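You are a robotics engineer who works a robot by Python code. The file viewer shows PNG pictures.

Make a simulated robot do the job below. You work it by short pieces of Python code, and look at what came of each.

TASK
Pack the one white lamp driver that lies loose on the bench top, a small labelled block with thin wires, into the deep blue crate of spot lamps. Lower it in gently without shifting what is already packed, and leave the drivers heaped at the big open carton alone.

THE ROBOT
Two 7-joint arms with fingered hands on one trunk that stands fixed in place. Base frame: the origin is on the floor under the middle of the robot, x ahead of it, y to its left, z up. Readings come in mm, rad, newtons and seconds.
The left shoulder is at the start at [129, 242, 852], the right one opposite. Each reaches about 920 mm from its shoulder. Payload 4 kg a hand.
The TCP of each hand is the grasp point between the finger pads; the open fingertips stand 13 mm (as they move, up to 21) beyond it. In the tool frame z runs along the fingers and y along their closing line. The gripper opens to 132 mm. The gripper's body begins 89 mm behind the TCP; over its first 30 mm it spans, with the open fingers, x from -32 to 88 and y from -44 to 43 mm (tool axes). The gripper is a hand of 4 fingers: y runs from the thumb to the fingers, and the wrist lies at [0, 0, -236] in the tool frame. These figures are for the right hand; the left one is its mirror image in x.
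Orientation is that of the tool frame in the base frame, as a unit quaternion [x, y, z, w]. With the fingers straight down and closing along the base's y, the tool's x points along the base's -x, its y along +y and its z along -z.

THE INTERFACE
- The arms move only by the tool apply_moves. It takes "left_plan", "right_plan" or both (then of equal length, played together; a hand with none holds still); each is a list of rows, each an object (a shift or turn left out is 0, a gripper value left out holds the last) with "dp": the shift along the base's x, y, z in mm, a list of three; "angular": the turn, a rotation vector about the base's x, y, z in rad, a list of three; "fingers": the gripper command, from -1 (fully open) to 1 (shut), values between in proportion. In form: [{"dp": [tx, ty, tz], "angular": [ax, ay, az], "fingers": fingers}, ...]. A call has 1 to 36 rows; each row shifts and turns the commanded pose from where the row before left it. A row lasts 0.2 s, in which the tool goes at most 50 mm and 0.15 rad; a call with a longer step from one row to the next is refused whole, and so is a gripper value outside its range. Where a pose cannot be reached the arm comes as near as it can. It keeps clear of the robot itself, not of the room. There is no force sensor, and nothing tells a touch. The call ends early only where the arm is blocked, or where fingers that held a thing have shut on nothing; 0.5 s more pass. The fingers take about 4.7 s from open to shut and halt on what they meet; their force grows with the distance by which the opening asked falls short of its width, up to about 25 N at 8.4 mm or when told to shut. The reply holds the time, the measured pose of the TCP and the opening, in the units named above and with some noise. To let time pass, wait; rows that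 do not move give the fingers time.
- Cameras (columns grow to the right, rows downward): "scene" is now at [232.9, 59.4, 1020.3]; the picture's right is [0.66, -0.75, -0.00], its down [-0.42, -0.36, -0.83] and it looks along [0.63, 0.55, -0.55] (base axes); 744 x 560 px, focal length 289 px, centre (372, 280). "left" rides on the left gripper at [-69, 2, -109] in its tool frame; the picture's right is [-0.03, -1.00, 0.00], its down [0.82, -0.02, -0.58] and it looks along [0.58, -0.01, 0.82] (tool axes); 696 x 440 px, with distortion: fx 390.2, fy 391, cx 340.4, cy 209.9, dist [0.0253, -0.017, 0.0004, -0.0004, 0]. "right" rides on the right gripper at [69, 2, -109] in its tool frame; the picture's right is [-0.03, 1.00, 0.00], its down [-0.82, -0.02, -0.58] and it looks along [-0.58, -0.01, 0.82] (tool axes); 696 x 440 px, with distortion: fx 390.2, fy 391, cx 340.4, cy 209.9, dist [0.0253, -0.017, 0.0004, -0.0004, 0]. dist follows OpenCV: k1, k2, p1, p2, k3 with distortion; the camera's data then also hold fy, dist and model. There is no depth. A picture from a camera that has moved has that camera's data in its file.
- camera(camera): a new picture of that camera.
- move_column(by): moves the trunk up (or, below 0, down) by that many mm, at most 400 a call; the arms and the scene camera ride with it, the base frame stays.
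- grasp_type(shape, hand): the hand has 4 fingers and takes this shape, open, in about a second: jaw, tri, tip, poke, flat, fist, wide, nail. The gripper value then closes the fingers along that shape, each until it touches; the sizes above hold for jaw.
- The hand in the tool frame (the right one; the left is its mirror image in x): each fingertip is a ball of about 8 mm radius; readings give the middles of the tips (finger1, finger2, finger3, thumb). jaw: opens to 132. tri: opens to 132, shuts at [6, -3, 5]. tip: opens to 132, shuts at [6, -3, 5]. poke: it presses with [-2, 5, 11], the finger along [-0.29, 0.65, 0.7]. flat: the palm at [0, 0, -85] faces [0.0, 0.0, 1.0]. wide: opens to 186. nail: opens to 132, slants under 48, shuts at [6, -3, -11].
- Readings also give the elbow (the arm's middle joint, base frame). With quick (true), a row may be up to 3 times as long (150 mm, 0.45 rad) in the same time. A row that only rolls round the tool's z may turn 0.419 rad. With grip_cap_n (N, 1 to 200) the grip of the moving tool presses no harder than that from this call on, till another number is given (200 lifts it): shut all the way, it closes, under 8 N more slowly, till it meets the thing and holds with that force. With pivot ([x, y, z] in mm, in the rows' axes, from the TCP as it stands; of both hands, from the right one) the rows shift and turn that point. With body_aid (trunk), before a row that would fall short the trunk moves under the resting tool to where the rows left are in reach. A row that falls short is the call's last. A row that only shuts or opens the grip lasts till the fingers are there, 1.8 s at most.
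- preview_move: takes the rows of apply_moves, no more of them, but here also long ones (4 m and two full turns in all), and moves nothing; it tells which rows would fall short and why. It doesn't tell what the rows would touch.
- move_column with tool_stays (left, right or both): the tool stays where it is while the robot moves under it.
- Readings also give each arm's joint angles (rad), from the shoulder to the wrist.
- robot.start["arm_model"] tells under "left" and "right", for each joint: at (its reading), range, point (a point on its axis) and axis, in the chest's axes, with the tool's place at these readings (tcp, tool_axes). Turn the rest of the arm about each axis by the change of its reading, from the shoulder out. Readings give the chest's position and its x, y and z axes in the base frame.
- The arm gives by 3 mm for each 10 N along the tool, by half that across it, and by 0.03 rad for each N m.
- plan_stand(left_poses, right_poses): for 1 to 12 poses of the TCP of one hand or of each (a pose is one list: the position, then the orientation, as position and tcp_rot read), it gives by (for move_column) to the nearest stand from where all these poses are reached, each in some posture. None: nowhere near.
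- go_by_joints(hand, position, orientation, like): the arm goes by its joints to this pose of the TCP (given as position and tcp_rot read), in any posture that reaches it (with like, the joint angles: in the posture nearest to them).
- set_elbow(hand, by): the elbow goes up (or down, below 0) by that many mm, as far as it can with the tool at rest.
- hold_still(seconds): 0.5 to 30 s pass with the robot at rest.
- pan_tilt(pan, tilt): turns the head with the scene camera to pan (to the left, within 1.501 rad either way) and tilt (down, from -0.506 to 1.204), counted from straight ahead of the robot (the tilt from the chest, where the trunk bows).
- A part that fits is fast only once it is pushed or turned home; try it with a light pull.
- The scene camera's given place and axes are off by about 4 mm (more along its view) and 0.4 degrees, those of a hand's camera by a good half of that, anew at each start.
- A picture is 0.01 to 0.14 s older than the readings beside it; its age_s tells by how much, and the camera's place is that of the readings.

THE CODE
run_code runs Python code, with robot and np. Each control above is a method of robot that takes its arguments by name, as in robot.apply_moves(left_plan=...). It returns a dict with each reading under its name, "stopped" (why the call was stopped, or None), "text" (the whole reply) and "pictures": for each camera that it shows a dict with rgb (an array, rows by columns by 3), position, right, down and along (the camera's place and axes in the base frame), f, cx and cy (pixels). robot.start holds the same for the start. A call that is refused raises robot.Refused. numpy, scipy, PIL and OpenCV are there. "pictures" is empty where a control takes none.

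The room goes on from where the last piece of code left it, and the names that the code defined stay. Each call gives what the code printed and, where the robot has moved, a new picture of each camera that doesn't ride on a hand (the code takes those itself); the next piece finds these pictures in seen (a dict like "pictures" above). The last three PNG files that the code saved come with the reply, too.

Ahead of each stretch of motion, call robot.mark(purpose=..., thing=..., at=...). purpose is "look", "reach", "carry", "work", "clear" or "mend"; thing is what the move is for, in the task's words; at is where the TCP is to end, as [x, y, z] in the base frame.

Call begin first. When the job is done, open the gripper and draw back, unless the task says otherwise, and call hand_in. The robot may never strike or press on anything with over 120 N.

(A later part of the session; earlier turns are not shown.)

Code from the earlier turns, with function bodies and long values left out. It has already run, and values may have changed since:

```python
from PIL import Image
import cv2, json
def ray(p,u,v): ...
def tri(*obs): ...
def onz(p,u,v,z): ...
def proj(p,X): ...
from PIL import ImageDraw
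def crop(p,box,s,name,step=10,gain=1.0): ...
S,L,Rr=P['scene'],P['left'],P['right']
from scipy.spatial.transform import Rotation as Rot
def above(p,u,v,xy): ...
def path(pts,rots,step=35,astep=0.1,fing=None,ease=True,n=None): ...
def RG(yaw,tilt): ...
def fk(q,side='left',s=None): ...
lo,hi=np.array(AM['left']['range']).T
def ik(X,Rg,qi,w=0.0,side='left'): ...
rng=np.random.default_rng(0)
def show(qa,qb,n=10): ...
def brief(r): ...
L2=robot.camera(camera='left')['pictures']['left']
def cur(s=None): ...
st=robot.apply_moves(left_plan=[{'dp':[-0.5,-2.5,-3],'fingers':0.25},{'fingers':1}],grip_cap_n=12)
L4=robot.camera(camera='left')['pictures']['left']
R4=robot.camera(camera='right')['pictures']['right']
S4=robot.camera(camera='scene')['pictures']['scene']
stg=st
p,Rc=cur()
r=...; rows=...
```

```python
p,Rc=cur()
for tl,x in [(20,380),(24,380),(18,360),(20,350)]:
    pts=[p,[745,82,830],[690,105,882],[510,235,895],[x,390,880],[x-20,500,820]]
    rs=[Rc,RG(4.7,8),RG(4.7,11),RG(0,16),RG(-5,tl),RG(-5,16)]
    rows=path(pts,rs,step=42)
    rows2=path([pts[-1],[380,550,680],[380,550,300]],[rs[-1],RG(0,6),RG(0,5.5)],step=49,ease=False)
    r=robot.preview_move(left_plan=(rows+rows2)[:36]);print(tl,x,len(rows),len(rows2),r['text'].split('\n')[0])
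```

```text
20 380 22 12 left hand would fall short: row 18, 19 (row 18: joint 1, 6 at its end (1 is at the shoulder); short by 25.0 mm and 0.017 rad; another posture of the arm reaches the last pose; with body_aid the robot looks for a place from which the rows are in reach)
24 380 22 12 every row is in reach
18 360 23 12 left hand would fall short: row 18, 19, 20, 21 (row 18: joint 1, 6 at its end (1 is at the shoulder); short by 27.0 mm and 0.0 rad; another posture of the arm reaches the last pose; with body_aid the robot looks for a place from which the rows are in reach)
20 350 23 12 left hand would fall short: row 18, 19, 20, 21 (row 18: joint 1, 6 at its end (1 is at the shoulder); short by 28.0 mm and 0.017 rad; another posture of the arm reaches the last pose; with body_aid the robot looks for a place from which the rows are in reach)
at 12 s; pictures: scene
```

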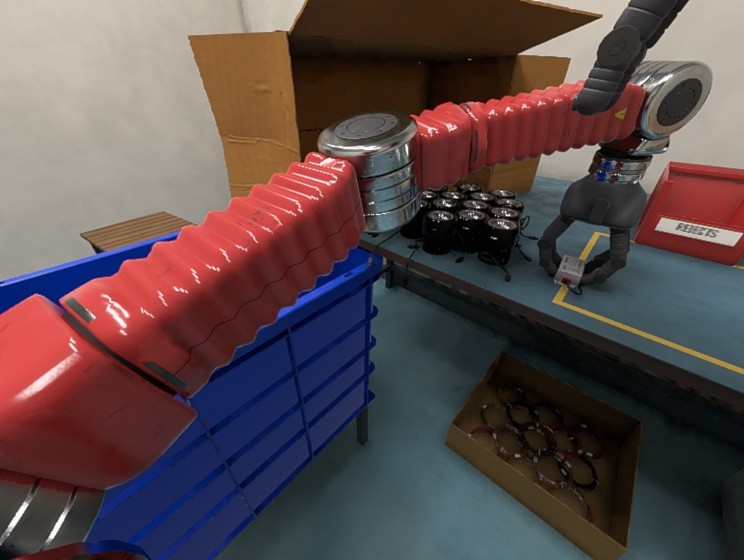

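```python
def carry(tl,x,z,t2):
    pts=[p,[745,82,830],[690,105,882],[520,230,890],[x,390,z],[x-20,490,z-50]]
    rs=[Rc,RG(4.7,8),RG(4.7,11),RG(0,18),RG(-5,tl),RG(-5,t2)]
    return path(pts,rs,step=42),path([pts[-1],[380,550,680],[380,550,300]],[rs[-1],RG(0,8),RG(0,5.5)],step=49,astep=.14,ease=False)
for a in [(24,390,860,20),(22,390,860,18),(26,390,860,20),(24,380,860,20),(24,400,860,20),(24,390,845,20),(24,390,875,20),(22,390,845,16)]:
    rows,rows2=carry(*a)
    r=robot.preview_move(left_plan=(rows+rows2)[:36]);print(a,len(rows),len(rows2),r['text'].split('\n')[0])
```

```text
(24, 390, 860, 20) 21 12 every row is in reach
(22, 390, 860, 18) 21 12 every row is in reach
(26, 390, 860, 20) 21 12 every row is in reach
(24, 380, 860, 20) 21 12 every row is in reach
(24, 400, 860, 20) 21 12 every row is in reach
(24, 390, 845, 20) 21 12 every row is in reach
(24, 390, 875, 20) 21 12 every row is in reach
(22, 390, 845, 16) 21 12 every row is in reach
at 12 s; pictures: scene
```

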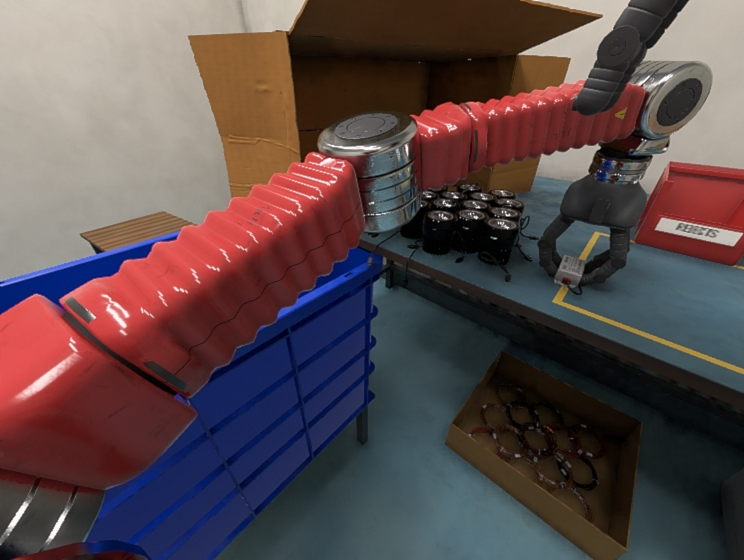

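```python
rows,_=carry(23,390,860,18)
r=robot.preview_move(left_plan=rows);print(r['text'])
if 'every row' in r['text']:
    robot.mark(purpose='carry',thing='white lamp driver',at=[370,490,810])
    st=robot.apply_moves(left_plan=rows);brief(st)
    L5=robot.camera(camera='left')['pictures']['left']
    crop(L5,(0,0,696,440),2,'a.png',step=50,gain=1.3)
```

```text
every row is in reach
left fingertips at the last pose, as now bent (base frame): [[389.0, 510.0, 811.0], [355.0, 513.0, 800.0], [351.0, 470.0, 800.0], [385.0, 467.0, 811.0]]
None
t 17.1
left_position [369.2, 489.9, 808.6]
left_tcp_rot [0.043, 0.987, -0.007, 0.154]
left_gripper_width 28.0
left_fingertips [[-17.6, 21.9, 5.5], [18.0, 21.9, 5.5], [18.6, -20.8, 5.0], [-18.2, -20.7, 4.9]]
left_joint angles [2.347, 1.866, -1.176, 2.232, -1.283, 1.895, -1.237]
left_elbow [54.0, 590.3, 839.8]
right_position [470.8, 14.3, 1021.7]
chest position [110.4, 0.3, 859.1]
at 17 s; pictures: scene, a.png
```

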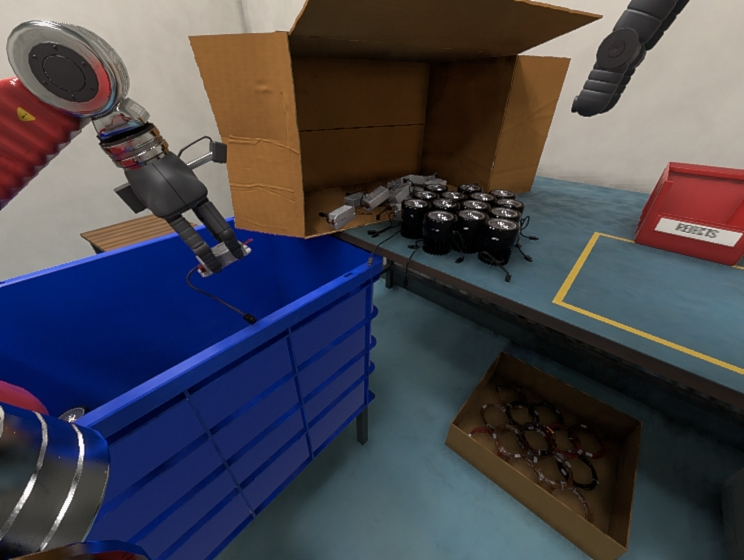

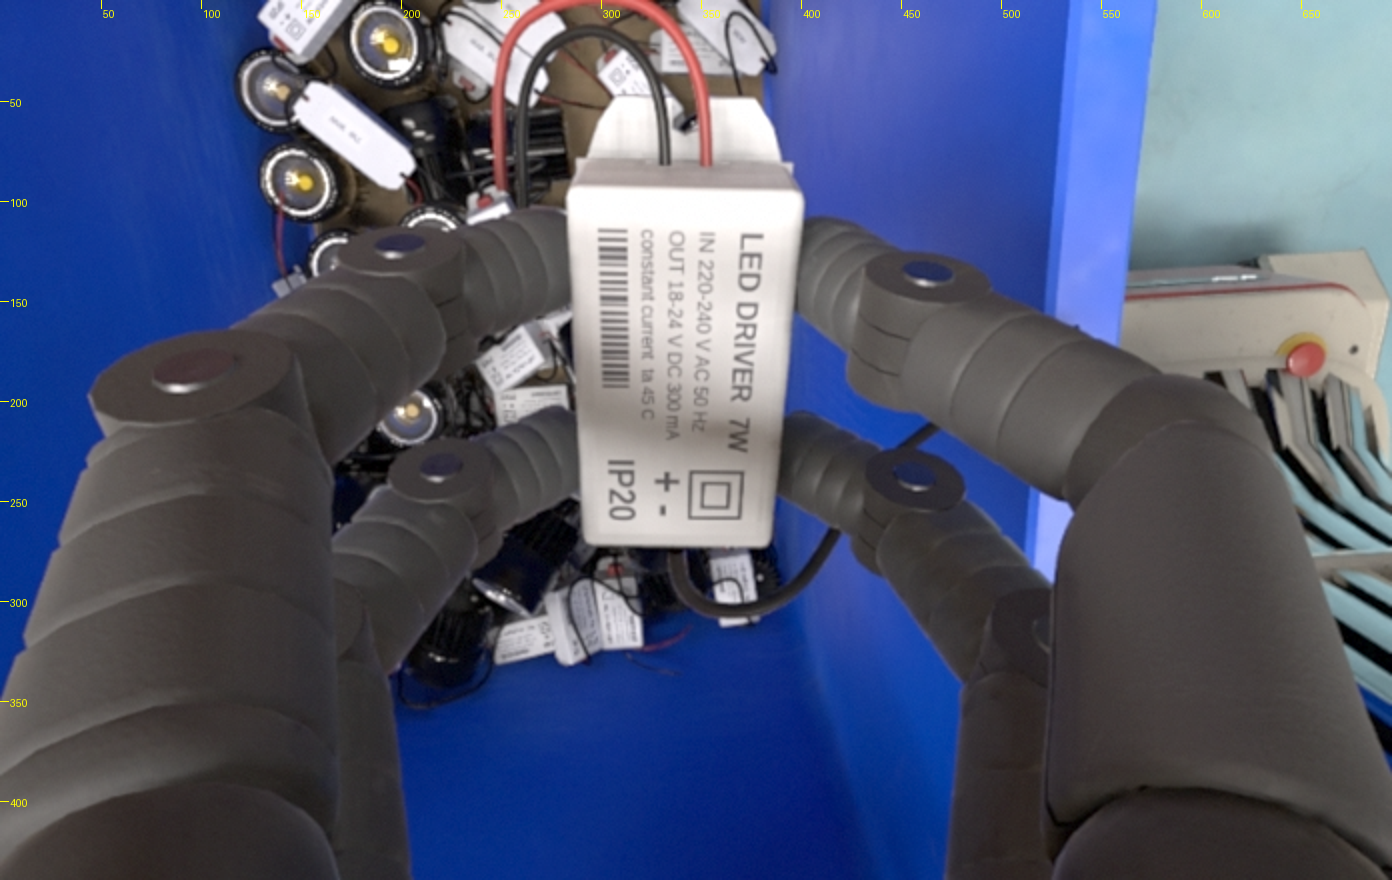

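```python
S5=seen['scene']
print('plug',tri((S5,253,320),(L5,538,164)))
for n,a,b in [('ledA',(108,9.5),(194.5,22)),('ledB',(70.5,68),(152,90.5)),('ledC',(58,25),(141,45)),('led1',(119.5,176),(205,205)),('drv floor corner',(210.5,29.5),(298.5,37)),('drv floor corner2',(224,16),(311,23)),('updrv',(113,71),(200,86))]:
    print(n,tri((L2,*a),(L5,*b)))
crop(L5,(210,0,400,130),7,'a.png',step=10,gain=1.3)
crop(L2,(130,0,260,150),8,'b.png',step=10,gain=1.5)
crop(S5,(160,210,290,340),7,'c.png',step=10,gain=1.5)
```

```text
plug (array([357.1, 392.3, 745.4]), [2.1, 2.1])
ledA (array([498.7, 682. , 331.1]), [0.1, 0.1])
ledB (array([412.3, 764.2, 322.3]), [0.3, 0.3])
ledC (array([474.7, 764.5, 327.6]), [0.7, 0.7])
led1 (array([238.8, 706.1, 348.8]), [0.8, 0.8])
drv floor corner (array([476.4, 542.6, 288.7]), [0.6, 0.6])
drv floor corner2 (array([497.4, 523.1, 270.7]), [1.1, 1.1])
updrv (array([412.9, 682.3, 350.5]), [0.8, 0.8])
at 17 s; pictures: a.png, b.png, c.png
```

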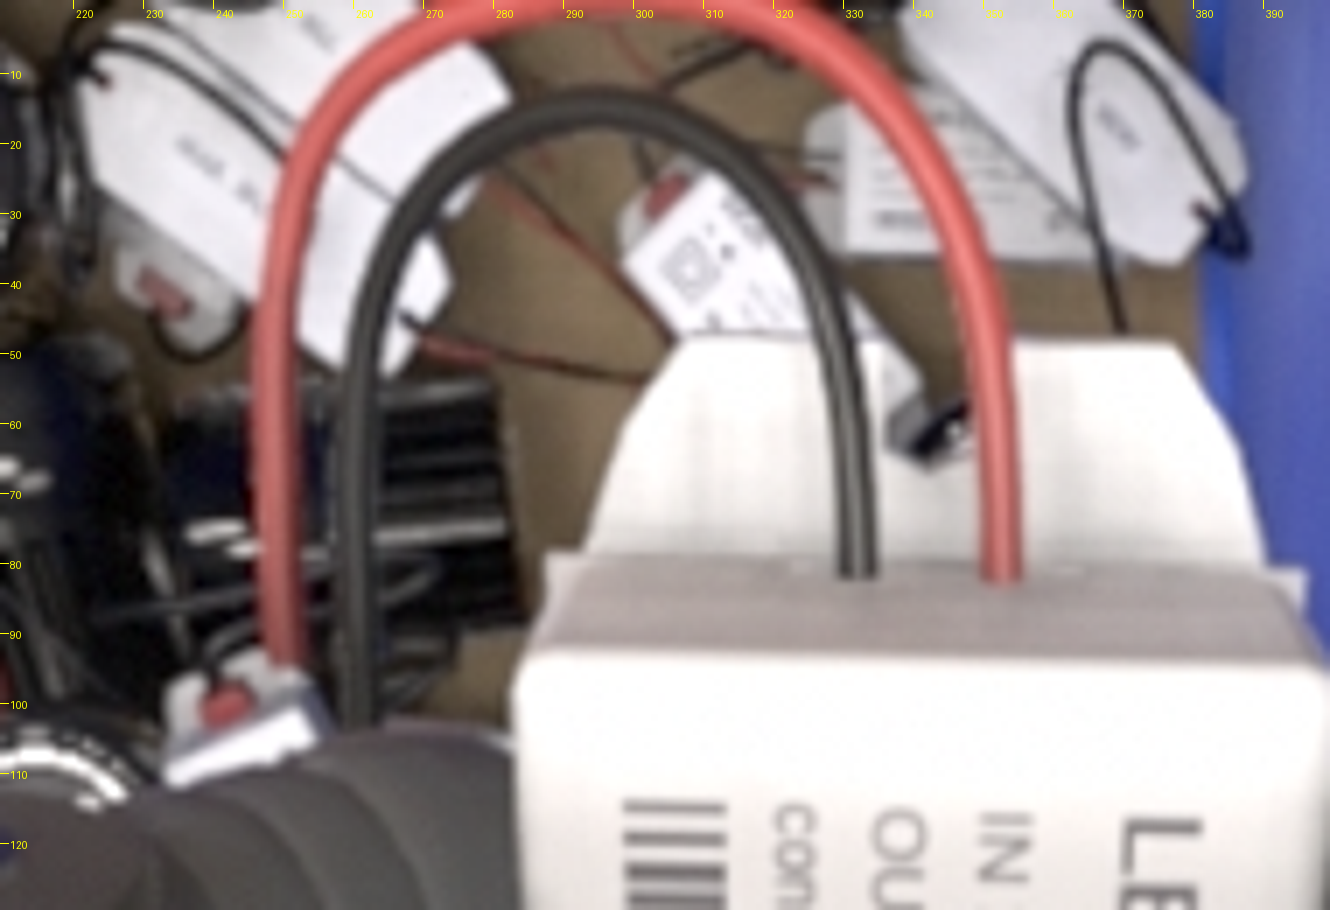

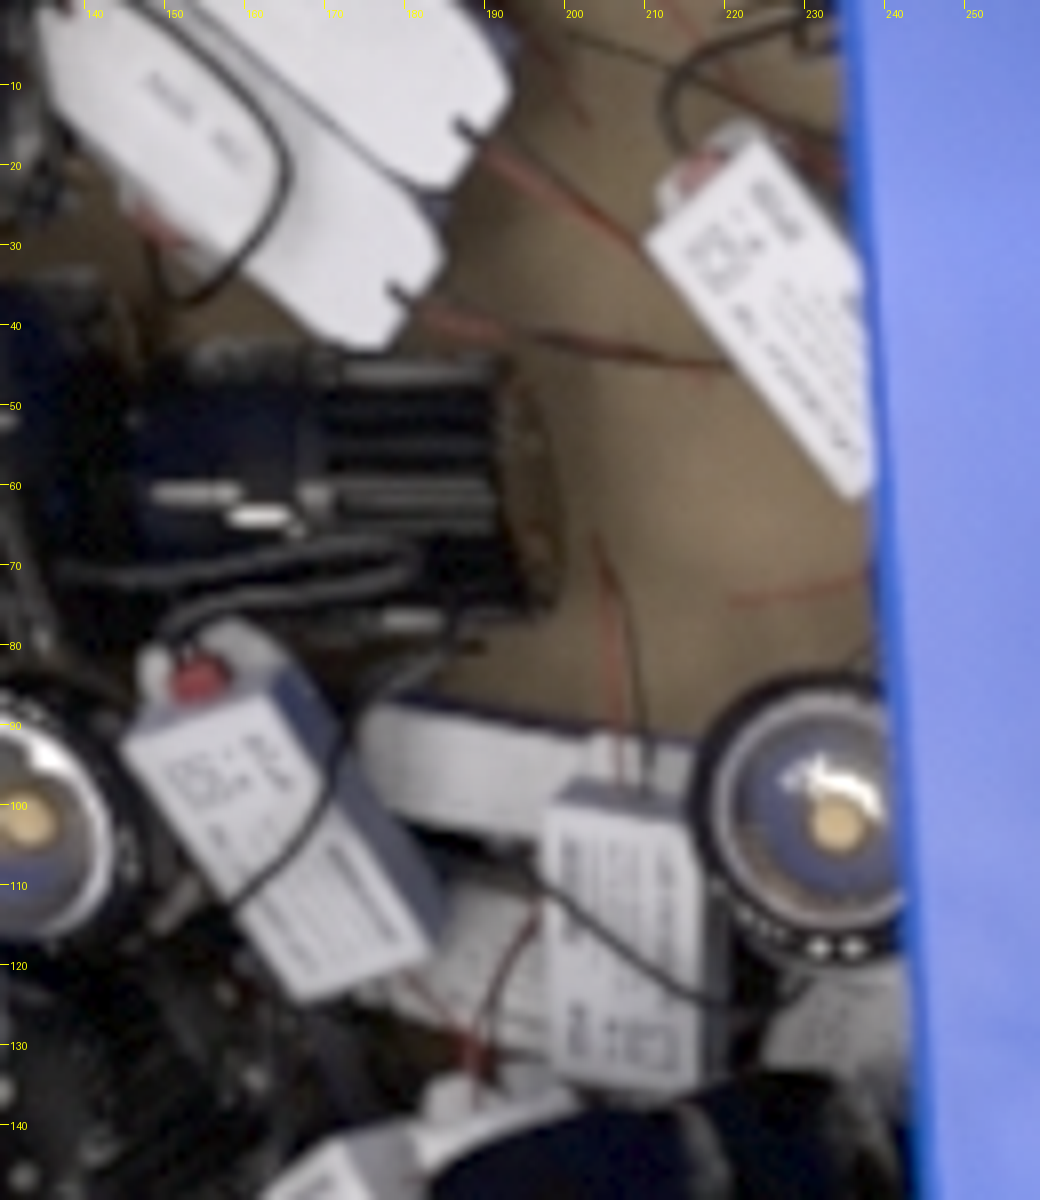

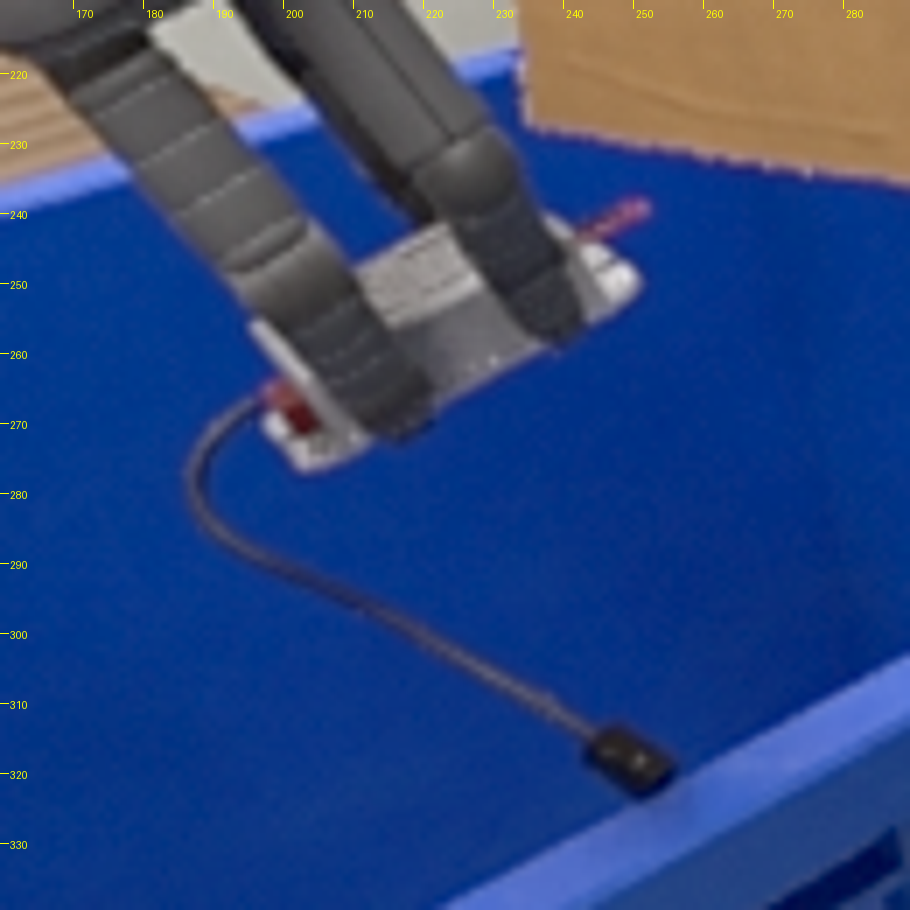

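```python
print(onz(L5,345,62,320),onz(L5,345,62,343),onz(L2,233,100,343))
def rimclear(pts):
    out=[]
    for a,b in [(pts[1],pts[3]),(pts[3],pts[5])]:
        X=a+np.linspace(0,1,60)[:,None]*(b-a)
        dy=np.maximum(0,np.maximum(377-X[:,1],X[:,1]-396));dz=np.maximum(0,X[:,2]-738)
        out.append(np.hypot(dy,dz).min().round())
    return out
qc=np.array(st['left_joint angles'])
for X,Rg in [([400,560,620],RG(10,14)),([462,511,306],RG(37,5.5)),([372,497,360],RG(0,5.5)),([490,600,330],RG(37,5.5))]:
    sol=[]
    for k in range(60):
        q,e=ik(np.array(X),Rg,np.array([1.5,1.4,-1.5,1.8,-1.5,1.0,-1])+rng.normal(0,0.6,7))
        if e<1 and q[5]>0:sol.append(q)
    sol=sorted(sol,key=lambda q:q[0])
    for q in sol[::max(1,len(sol)//8)]:print(q,fk(q)[2][3].round(),rimclear(fk(q)[2]))
    print()
```

```text
[434.6 474.6 320. ] [433.4 475.1 343. ] [373.  501.4 343. ]
[ 0.01  0.94  0.9   2.16 -1.96  1.93 -1.35] [ 67. 543. 673.] [np.float64(20.0), np.float64(147.0)]
[ 1.04  2.12 -0.99  2.16 -1.44  0.86 -1.21] [ 50. 558. 995.] [np.float64(159.0), np.float64(190.0)]
[ 1.27  2.05 -1.11  2.16 -1.51  0.99 -1.19] [ 34. 569. 956.] [np.float64(150.0), np.float64(190.0)]
[ 1.38  2.03 -1.17  2.16 -1.54  1.05 -1.19] [ 29. 572. 939.] [np.float64(145.0), np.float64(190.0)]
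[ 1.55  2.   -1.28  2.16 -1.58  1.14 -1.19] [ 23. 576. 914.] [np.float64(137.0), np.float64(190.0)]
[ 1.67  1.99 -1.35  2.16 -1.6   1.19 -1.19] [ 21. 578. 898.] [np.float64(131.0), np.float64(190.0)]
[ 1.88  1.98 -1.49  2.16 -1.64  1.28 -1.2 ] [ 18. 580. 870.] [np.float64(121.0), np.float64(190.0)]
[ 2.13  1.98 -1.66  2.16 -1.69  1.39 -1.21] [ 17. 580. 836.] [np.float64(107.0), np.float64(190.0)]
[ 2.77  2.06 -2.06  2.16 -1.82  1.69 -1.26] [ 34. 567. 744.] [np.float64(60.0), np.float64(170.0)]

[ 0.41  1.09 -0.43  1.63 -2.2   1.13 -0.62] [150. 551. 677.] [np.float64(24.0), np.float64(101.0)]
[ 0.78  1.26 -1.    1.63 -2.07  0.94 -0.48] [188. 571. 732.] [np.float64(55.0), np.float64(101.0)]
[ 1.09  1.29 -1.4   1.63 -2.02  0.84 -0.42] [208. 575. 756.] [np.float64(67.0), np.float64(101.0)]
[ 1.22  1.3  -1.56  1.63 -2.    0.81 -0.39] [216. 575. 764.] [np.float64(71.0), np.float64(101.0)]
[ 1.3   1.3  -1.65  1.63 -1.99  0.79 -0.38] [221. 575. 769.] [np.float64(73.0), np.float64(101.0)]
[ 1.39  1.29 -1.77  1.63 -1.98  0.76 -0.37] [227. 574. 774.] [np.float64(76.0), np.float64(101.0)]
[ 1.49  1.29 -1.89  1.63 -1.96  0.74 -0.35] [233. 574. 781.] [np.float64(79.0), np.float64(101.0)]
[ 1.65  1.27 -2.09  1.63 -1.94  0.68 -0.32] [245. 572. 791.] [np.float64(84.0), np.float64(101.0)]
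[ 1.83  1.22 -2.34  1.63 -1.91  0.61 -0.27] [263. 567. 806.] [np.float64(91.0), np.float64(101.0)]

[-0.52  1.93 -0.16  1.98 -2.19  0.39 -0.55] [243. 576. 895.] [np.float64(131.0), np.float64(101.0)]
[ 0.21  1.59 -0.64  1.98 -2.08  0.71 -0.92] [149. 597. 835.] [np.float64(107.0), np.float64(101.0)]
[ 0.7   1.58 -1.13  1.98 -2.08  0.72 -0.93] [147. 597. 833.] [np.float64(106.0), np.float64(101.0)]
[ 0.94  1.58 -1.36  1.98 -2.08  0.72 -0.93] [146. 597. 832.] [np.float64(105.0), np.float64(101.0)]
[ 1.16  1.58 -1.58  1.98 -2.08  0.72 -0.94] [145. 597. 832.] [np.float64(105.0), np.float64(101.0)]
[ 1.27  1.58 -1.69  1.98 -2.08  0.72 -0.94] [145. 597. 832.] [np.float64(105.0), np.float64(101.0)]
[ 1.35  1.58 -1.77  1.98 -2.08  0.72 -0.94] [145. 597. 831.] [np.float64(105.0), np.float64(101.0)]
[ 1.54  1.58 -1.96  1.98 -2.08  0.73 -0.94] [144. 597. 831.] [np.float64(105.0), np.float64(101.0)]
[ 2.02  1.59 -2.43  1.98 -2.08  0.73 -0.95] [142. 597. 829.] [np.float64(104.0), np.float64(101.0)]

[-1.05  2.01  0.43  1.38 -1.29  0.47 -0.82] [292. 557. 838.] [np.float64(107.0), np.float64(171.0)]
[ 0.81  1.26 -0.89  1.38 -1.87  0.97 -0.83] [193. 572. 737.] [np.float64(57.0), np.float64(176.0)]
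[ 0.99  1.29 -1.15  1.38 -1.8   0.9  -0.81] [204. 575. 754.] [np.float64(66.0), np.float64(180.0)]
[ 1.13  1.31 -1.32  1.38 -1.77  0.86 -0.79] [211. 576. 763.] [np.float64(71.0), np.float64(181.0)]
[ 1.18  1.31 -1.39  1.38 -1.75  0.85 -0.79] [213. 576. 767.] [np.float64(73.0), np.float64(181.0)]
[ 1.26  1.31 -1.5   1.38 -1.73  0.82 -0.79] [217. 576. 772.] [np.float64(75.0), np.float64(182.0)]
[ 1.47  1.31 -1.77  1.38 -1.67  0.77 -0.78] [228. 576. 785.] [np.float64(81.0), np.float64(182.0)]
[ 1.57  1.3  -1.9   1.38 -1.64  0.74 -0.77] [234. 576. 791.] [np.float64(84.0), np.float64(182.0)]
[ 1.84  1.25 -2.28  1.38 -1.53  0.64 -0.77] [254. 571. 810.] [np.float64(94.0), np.float64(180.0)]
at 17 s; pictures: none, as the robot has not moved
```

```python
def jac(q):
    p,R,_=fk(q);J=np.zeros((6,7))
    for i in range(7):
        d=np.zeros(7);d[i]=1e-5;p2,R2,_=fk(q+d)
        J[:,i]=np.r_[p2-p,300*Rot.from_matrix(R2@R.T).as_rotvec()]/1e-5
    return J
mid=(lo+hi)/2
def sim(q,rows,k=0.0):
    q=np.array(q,float);X,R,_=fk(q);out=[]
    for r in rows:
        for s in range(2):
            X=X+np.array(r['dp'])/2;R=Rot.from_rotvec(np.array(r['angular'])/2).as_matrix()@R
            for it in range(3):
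                p,Rq,_=fk(q);J=jac(q);Jp=np.linalg.pinv(J)
                dq=Jp@np.r_[X-p,300*Rot.from_matrix(R@Rq.T).as_rotvec()]
                if it==0:dq+=k*(np.eye(7)-Jp@J)@(mid-q)
                q=q+dq
            if (q>hi).any() or (q<lo).any(): q,_=ik(X,Rot.from_matrix(R),q,w=1)
        out.append(q.copy())
    return out
for k in [0,0.01,0.03,0.1]:
    print(k,sim(stg['left_joint angles'],rows,k)[-1])
print(qc)
p,Rc=cur()
for tgt,Rt in [([400,560,620],RG(10,14)),([425,560,620],RG(15,8))]:
    ra=path([p,[385,525,775],tgt],[Rc,RG(0,13),Rt],step=35)
    rb=path([tgt,[462,511,420],[462,511,306]],[Rt,RG(37,5.5),RG(37,5.5)],step=35)
    for k in [0,0.03]:
        print(tgt,k)
        for q in sim(qc,ra+rb,k)[1::2]:print(q,fk(q)[0].round(),fk(q)[2][3].round(),rimclear(fk(q)[2])[0])
```

```text
0 [ 2.61  1.84 -1.38  2.23 -1.31  1.98 -1.22]
0.01 [ 2.28  1.88 -1.11  2.23 -1.27  1.87 -1.25]
0.03 [ 1.84  1.99 -0.81  2.23 -1.2   1.68 -1.32]
0.1 [ 1.44  2.21 -0.64  2.23 -1.07  1.39 -1.45]
[ 2.35  1.87 -1.18  2.23 -1.28  1.9  -1.24]
[400, 560, 620] 0
[ 2.29  1.86 -1.25  2.15 -1.38  1.87 -1.26] [382. 520. 784.] [ 55. 590. 842.] 110.0
[ 2.23  1.92 -1.38  2.15 -1.48  1.73 -1.27] [391. 542. 733.] [ 37. 586. 838.] 108.0
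[ 2.18  1.96 -1.53  2.16 -1.59  1.54 -1.25] [397. 556. 672.] [ 22. 581. 836.] 107.0
[ 2.14  1.98 -1.66  2.17 -1.68  1.4  -1.2 ] [398. 559. 623.] [ 16. 579. 835.] 106.0
[ 2.1   1.9  -1.75  2.15 -1.75  1.32 -1.03] [417. 545. 587.] [ 44. 587. 839.] 108.0
[ 2.05  1.76 -1.87  2.1  -1.83  1.22 -0.79] [439. 527. 534.] [ 91. 596. 842.] 110.0
[ 1.98  1.6  -1.99  1.99 -1.88  1.09 -0.55] [456. 513. 471.] [146. 597. 839.] 109.0
[ 1.88  1.46 -2.07  1.86 -1.9   0.94 -0.39] [460. 510. 407.] [191. 591. 829.] 104.0
[ 1.78  1.35 -2.13  1.74 -1.93  0.78 -0.34] [460. 510. 349.] [224. 582. 813.] 96.0
[ 1.7   1.27 -2.15  1.64 -1.94  0.68 -0.3 ] [460. 510. 309.] [247. 572. 796.] 87.0
[400, 560, 620] 0.03
[ 2.1   1.88 -1.11  2.15 -1.35  1.81 -1.28] [382. 520. 784.] [ 44. 588. 859.] 117.0
[ 1.87  1.96 -1.12  2.15 -1.41  1.58 -1.29] [391. 542. 733.] [ 22. 580. 881.] 125.0
[ 1.66  2.01 -1.19  2.16 -1.49  1.31 -1.26] [397. 556. 672.] [ 15. 575. 906.] 134.0
[ 1.47  2.02 -1.22  2.17 -1.55  1.1  -1.19] [398. 559. 623.] [ 24. 574. 927.] 141.0
[ 1.28  1.93 -1.14  2.15 -1.63  1.04 -0.99] [417. 545. 587.] [ 62. 583. 928.] 141.0
[ 1.11  1.78 -1.06  2.1  -1.76  1.03 -0.74] [439. 527. 534.] [110. 594. 898.] 131.0
[ 0.98  1.6  -1.01  1.99 -1.87  1.06 -0.54] [456. 513. 471.] [150. 597. 847.] 112.0
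[ 0.88  1.46 -0.99  1.86 -1.95  1.05 -0.44] [460. 510. 407.] [171. 591. 800.] 90.0
[ 0.81  1.35 -0.99  1.74 -2.03  0.98 -0.45] [460. 510. 349.] [181. 582. 762.] 71.0
[ 0.77  1.27 -0.98  1.64 -2.08  0.94 -0.47] [460. 510. 309.] [186. 572. 734.] 56.0
[425, 560, 620] 0
[ 2.29  1.86 -1.25  2.15 -1.38  1.87 -1.26] [381. 521. 783.] [ 54. 590. 842.] 109.0
[ 2.22  1.87 -1.38  2.12 -1.48  1.75 -1.23] [399. 542. 732.] [ 52. 589. 843.] 110.0
[ 2.14  1.86 -1.51  2.08 -1.58  1.6  -1.16] [414. 556. 671.] [ 57. 590. 845.] 111.0
[ 2.09  1.83 -1.62  2.05 -1.64  1.48 -1.08] [423. 559. 623.] [ 67. 592. 846.] 112.0
[ 2.05  1.78 -1.7   2.06 -1.7   1.39 -0.95] [434. 544. 587.] [ 84. 595. 847.] 112.0
[ 1.98  1.69 -1.8   2.04 -1.77  1.26 -0.75] [448. 527. 533.] [115. 597. 846.] 111.0
[ 1.9   1.58 -1.91  1.97 -1.85  1.1  -0.54] [458. 513. 469.] [154. 596. 839.] 109.0
[ 1.8   1.46 -1.99  1.86 -1.9   0.95 -0.39] [460. 510. 405.] [190. 591. 827.] 103.0
[ 1.71  1.36 -2.05  1.74 -1.94  0.8  -0.34] [460. 510. 348.] [220. 582. 809.] 94.0
[ 1.64  1.28 -2.07  1.64 -1.95  0.7  -0.32] [460. 510. 309.] [242. 573. 792.] 85.0
[425, 560, 620] 0.03
[ 2.09  1.89 -1.11  2.15 -1.35  1.81 -1.28] [381. 521. 783.] [ 44. 587. 859.] 117.0
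[ 1.85  1.91 -1.11  2.12 -1.42  1.62 -1.25] [399. 542. 732.] [ 39. 585. 881.] 125.0
[ 1.62  1.9  -1.12  2.08 -1.49  1.42 -1.17] [414. 556. 671.] [ 51. 586. 899.] 131.0
[ 1.42  1.87 -1.1   2.05 -1.54  1.28 -1.08] [423. 559. 623.] [ 70. 588. 908.] 134.0
[ 1.25  1.82 -1.04  2.06 -1.6   1.2  -0.93] [434. 544. 587.] [ 94. 592. 906.] 133.0
[ 1.09  1.71 -1.    2.04 -1.72  1.13 -0.73] [448. 527. 533.] [126. 596. 882.] 125.0
[ 0.96  1.58 -0.97  1.97 -1.85  1.1  -0.54] [458. 513. 469.] [155. 596. 841.] 109.0
[ 0.86  1.45 -0.96  1.86 -1.95  1.05 -0.44] [460. 510. 405.] [171. 591. 798.] 89.0
[ 0.79  1.34 -0.97  1.74 -2.03  0.99 -0.45] [460. 510. 348.] [180. 581. 760.] 70.0
[ 0.75  1.26 -0.97  1.64 -2.08  0.95 -0.48] [460. 510. 309.] [185. 572. 733.] 55.0
at 17 s; pictures: none, as the robot has not moved
```

```python
p,Rc=cur()
rows=path([p,[388,532,778],[412,562,620]],[Rc,RG(2,14),RG(12,14)],step=32)
r=robot.preview_move(left_plan=rows);print(len(rows),r['text'])
if 'every row' in r['text']:
    robot.mark(purpose='carry',thing='white lamp driver',at=[412,562,620])
    st=robot.apply_moves(left_plan=rows);brief(st)
    L6=robot.camera(camera='left')['pictures']['left']
    crop(L6,(0,0,696,440),2,'a.png',step=50,gain=1.3)
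    crop(L6,(180,0,520,130),4,'b.png',step=20,gain=1.4)
```

```text
9 every row is in reach
left fingertips at the last pose, as now bent (base frame): [[425.0, 587.0, 621.0], [391.0, 580.0, 612.0], [400.0, 538.0, 612.0], [434.0, 545.0, 621.0]]
None
t 19.5
left_position [411.4, 560.8, 620.9]
left_tcp_rot [-0.103, 0.987, 0.014, 0.12]
left_gripper_width 28.0
left_fingertips [[-17.6, 21.9, 5.5], [18.0, 21.9, 5.5], [18.6, -20.8, 5.0], [-18.2, -20.7, 4.9]]
left_joint angles [2.03, 1.944, -1.588, 2.143, -1.677, 1.354, -1.152]
left_elbow [28.3, 583.3, 851.2]
right_position [470.6, 14.4, 1021.9]
chest position [110.5, -0.2, 860.9]
at 20 s; pictures: scene, a.png, b.png
```

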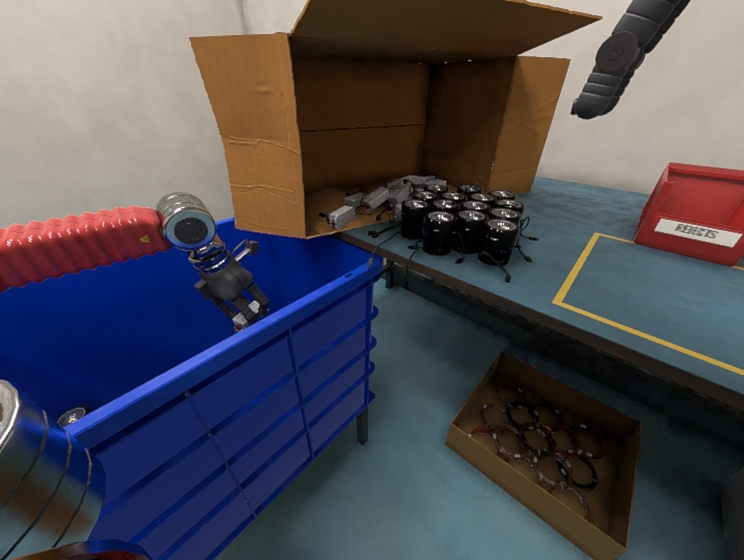

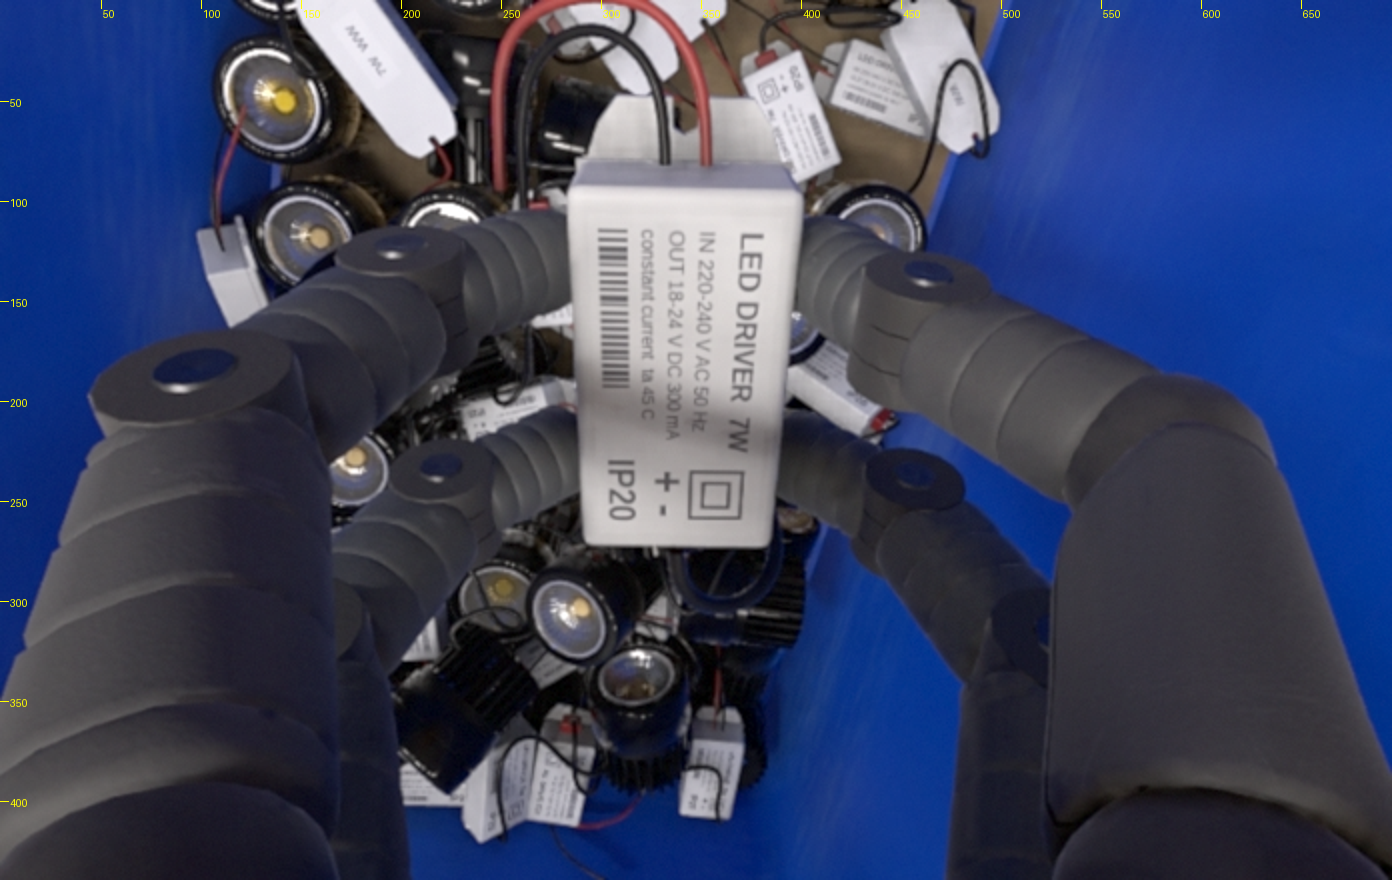

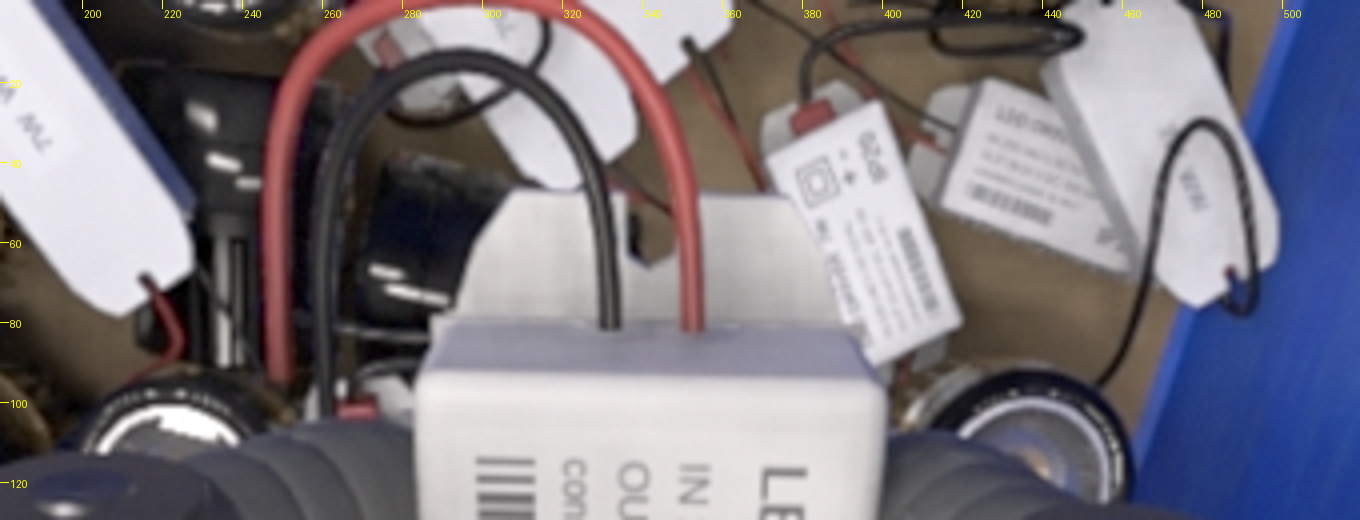

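```python
print('FL',tri((L6,371,38),(L2,210,29.5),(L5,298.3,37)),tri((L6,371,38),(L2,210,29.5)))
print('FR',tri((L6,399,24),(L2,224.5,16)))
print('BL',tri((L6,397,90.5),(L2,236,62)))
print('sq',tri((L6,383.5,44.5),(L2,218,33),(L5,307.7,38)))
print('A',[onz(L6,*uv,290) for uv in [(371,38),(399,24),(419.5,80),(397,90.5)]])
print('D notch',tri((L6,351,9.5),(L2,187,14.8)))
print('E corner',tri((L2,185,31.5),(L5,274,39.5),(L6,338.5,34)))
print('C notch',tri((L6,487,67),(L5,380.7,29.3)))
print('B corner',tri((L6,414.5,50.5),(L5,330.3,36)),tri((L6,426,19),(L5,330.3,14)))
print('ledB',tri((L6,142,50.5),(L2,70.5,68),(L5,152,90.5)))
print('lamp U2',[onz(L6,*uv,343) for uv in [(438,91),(462.5,118),(436,117)]],onz(L6,437,118,328))
print('lamp U1',[onz(L2,*uv,343) for uv in [(233,83.5),(215.5,100),(233,101)]],[onz(L6,*uv,343) for uv in [(412,168),(398,181)]])
print('lying lamp top end',tri((L2,191,61),(L5,281.5,74.5)),tri((L2,191,44),(L5,280,54)))
def ortho(p,z,x0=330,x1=560,y0=400,y1=680,s=4):
    xs=np.arange(x1,x0,-1/s);ys=np.arange(y1,y0,-1/s)
    G=np.stack([*np.meshgrid(xs,ys,indexing='ij'),np.full((len(xs),len(ys)),z)],-1)
    uv=proj(p,G.reshape(-1,3)).reshape(len(xs),len(ys),2).astype(np.float32)
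    a=cv2.remap(p['rgb'],uv[...,0],uv[...,1],cv2.INTER_CUBIC)
    im=Image.fromarray(((a/255.)**0.7*255).astype(np.uint8));d=ImageDraw.Draw(im)
    for x in range(x0//20*20+20,x1,20):
        d.text((2,(x1-x)*s),str(x),fill='yellow')
        for y in range(y0,y1,20):d.ellipse([(y1-y)*s-1,(x1-x)*s-1,(y1-y)*s+1,(x1-x)*s+1],fill='lime')
    for y in range(y0,y1,20):d.text(((y1-y)*s,2),str(y),fill='yellow')
    return im
ortho(L6,290).save('a.png');ortho(L2,290).save('b.png');ortho(L5,290).save('c.png')
```

```text
FL (array([475.9, 541.9, 294.1]), [0.5, 0.9, 0.7]) (array([476.1, 541.7, 294.9]), [0.7, 0.7])
FR (array([496.2, 516.7, 293.3]), [1.1, 1.1])
BL (array([430.2, 501.3, 303.9]), [1.2, 1.2])
sq (array([472.1, 527.7, 301. ]), [0.1, 0.2, 0.1])
A [array([475.8, 541.3, 290. ]), array([495.5, 516.1, 290. ]), array([447.2, 478.1, 290. ]), array([430.9, 499.2, 290. ])]
D notch (array([495.2, 568.8, 316.3]), [0.9, 0.9])
E corner (array([471.5, 575.8, 314.7]), [0.8, 0.4, 1.1])
C notch (array([475.2, 420.5, 318.7]), [0.1, 0.1])
B corner (array([473.9, 493.8, 296.4]), [0.5, 0.5]) (array([504.2, 491.6, 297.7]), [1.4, 1.4])
ledB (array([411.8, 759.3, 330.6]), [1.5, 1.3, 0.9])
lamp U2 [array([441.9, 468. , 343. ]), array([422.7, 435.5, 343. ]), array([417.5, 461.8, 343. ])] [415.6 456.5 328. ]
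lamp U1 [array([398.7, 499.2, 343. ]), array([372.1, 529.7, 343. ]), array([371.4, 501.5, 343. ])] [array([361.2, 469.7, 343. ]), array([344. , 480.1, 343. ])]
lying lamp top end (array([426. , 572.1, 310.6]), [2.8, 2.8]) (array([453.3, 571.1, 306. ]), [1.0, 1.0])
at 20 s; pictures: a.png, b.png, c.png
```

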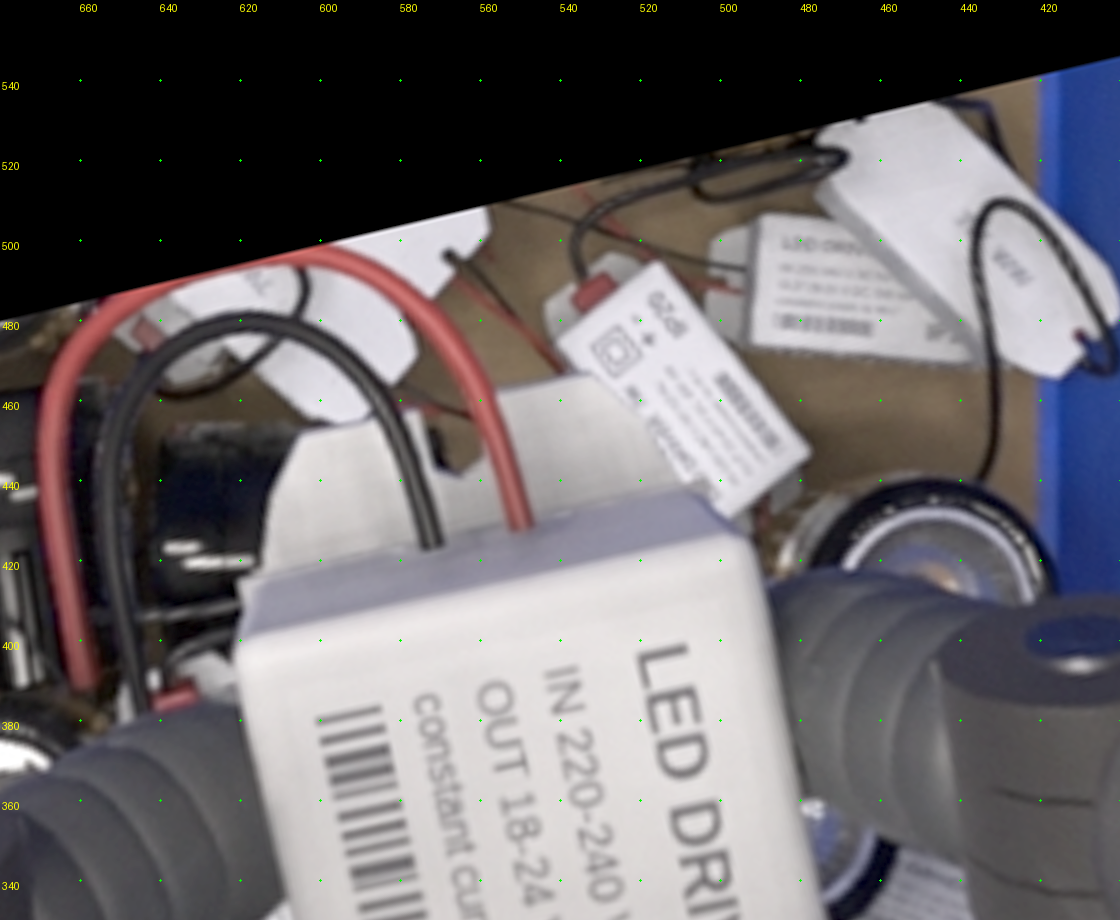

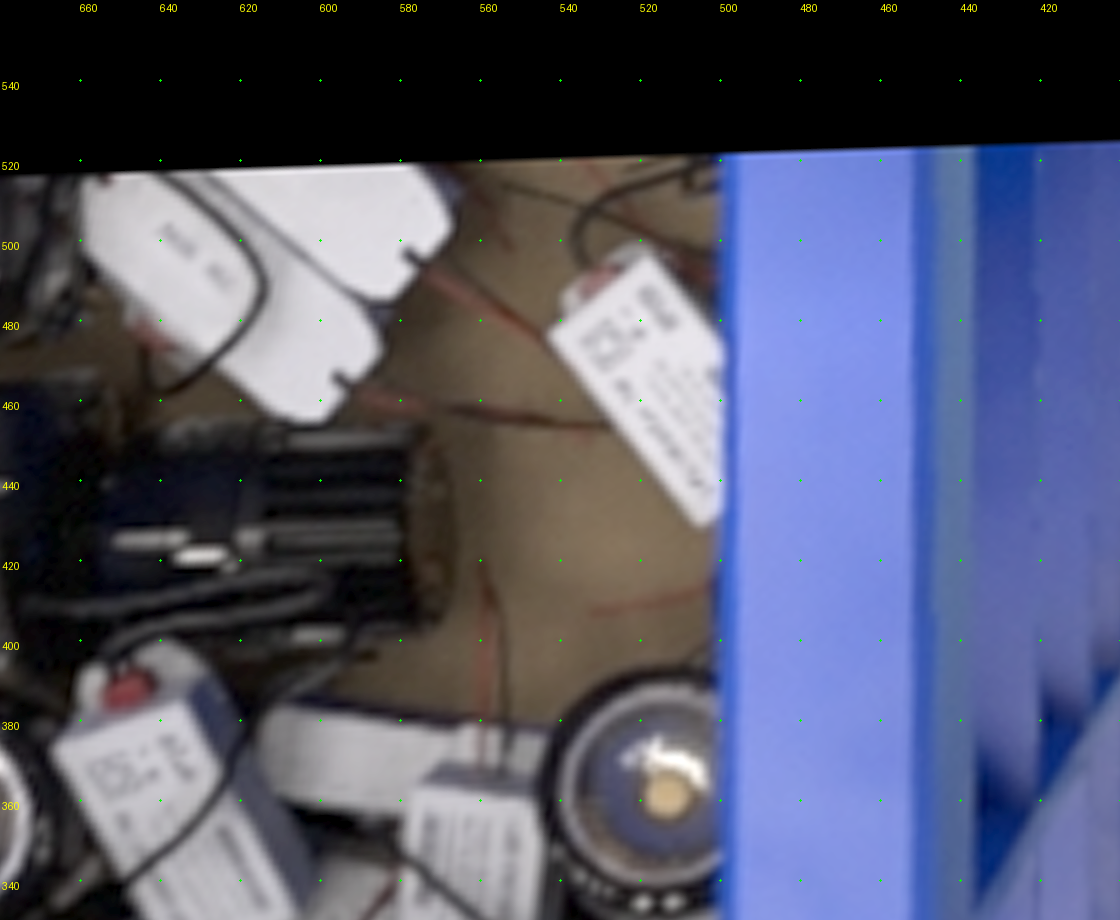

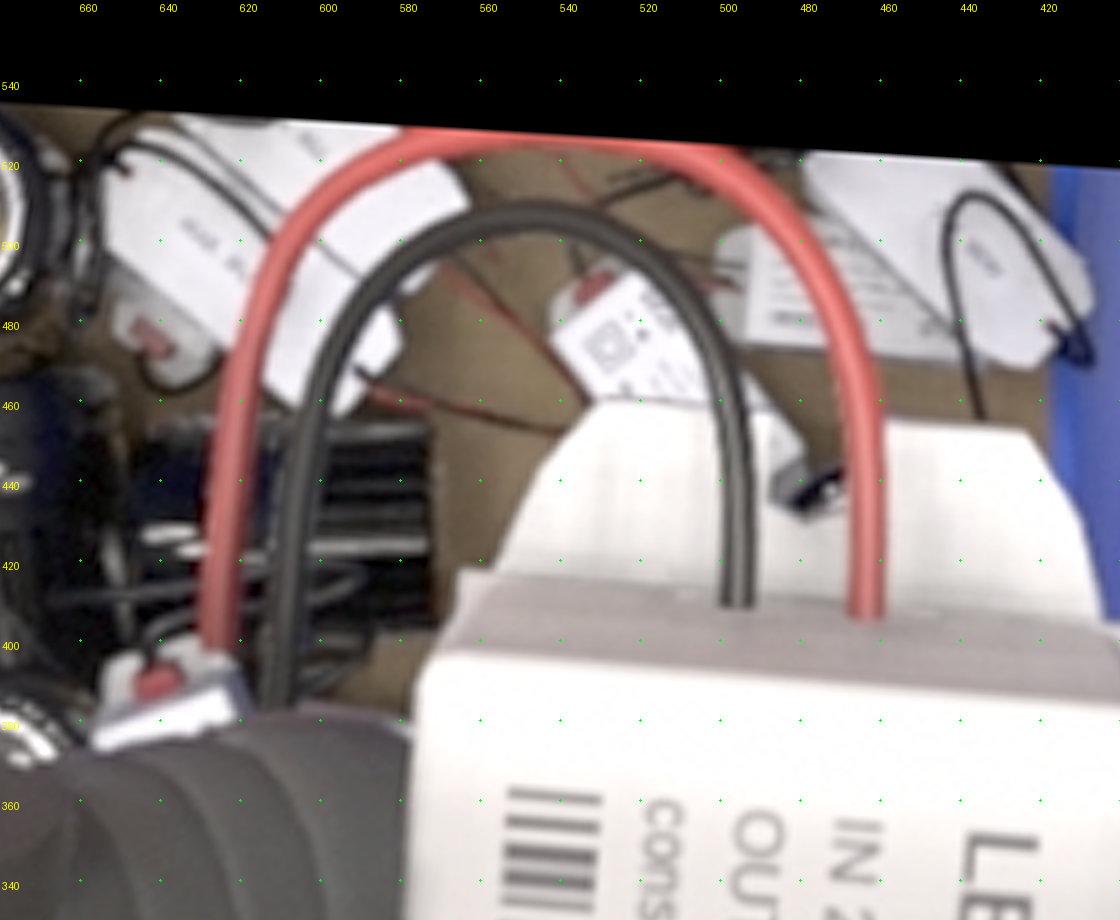

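```python
pg,Rgq=cur(stg)
def tool(X):return Rgq.inv().apply(np.array(X)-pg).round(1)
for n,o in [('DIP-',[(L4,457,238),(R4,367,266),(S4,599,277)]),('DIP+',[(L4,221,232),(R4,431,261)]),('PIP-',[(R4,359.5,285.5),(S4,618,261),(L4,531,317)]),('PIP+',[(R4,443,276),(S4,545,262)]),('DIPf+',[(L4,200,121),(R4,431,285.5)])]:
    t=tri(*o);print(n,t,tool(t[0]))
zA=296
A=np.array([onz(L6,*uv,zA) for uv in [(371,38),(399,24),(419.5,80),(393,92.5)]]);print(A,A.mean(0))
B=np.array([onz(L6,*uv,zA) for uv in [(414.5,50.5),(426,19),(478,38),(466,69)]]);print(B)
Cc=np.array([onz(L6,*uv,318) for uv in [(440,17),(449,1),(474,-2),(499,55),(496,66),(479,76),(464,68)]]);print(Cc)
E=np.array([onz(L2,*uv,315) for uv in [(136,11),(167,41),(177,43),(185,31.5),(182,23),(186,23),(193.5,11),(191,2),(160,-25)]]);print(E)
```

```text
DIP- (array([738.5,  40.8, 778.5]), [3.8, 3.3, 3.7]) [ 19.4 -37.8  -2.9]
DIP+ (array([731. , 120.4, 775. ]), [1.0, 1.0]) [20.5 42.2  0.5]
PIP- (array([736.7,  29.5, 812.6]), [3.4, 3.4, 4.8]) [ 18.8 -48.9 -37.1]
PIP+ (array([752.8, 128.5, 774.9]), [8.3, 8.3]) [-1.8 48.4  2.8]
DIPf+ (array([772. , 124.6, 776.4]), [1.0, 1.0]) [-20.7  42.9   3.1]
[[475.4 541.7 296. ]
 [494.9 516.8 296. ]
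 [447.3 479.4 296. ]
 [428.1 503.9 296. ]] [461.42 510.45 296.  ]
[[474.4 493.6 296. ]
 [505.7 491.  296. ]
 [501.1 432.2 296. ]
 [469.4 433.9 296. ]]
[[507.8 482.  318. ]
 [523.  478.  318. ]
 [530.9 455.4 318. ]
 [488.6 412.7 318. ]
 [478.2 411.7 318. ]
 [465.1 425.1 318. ]
 [468.9 442.9 318. ]]
[[498.9 647.7 315. ]
 [457.5 606.1 315. ]
 [455.1 590.6 315. ]
 [472.3 575.7 315. ]
 [484.3 578.8 315. ]
 [484.5 572.5 315. ]
 [501.8 558.7 315. ]
 [514.1 561.  315. ]
 [548.6 603.  315. ]]
at 20 s; pictures: none, as the robot has not moved
```

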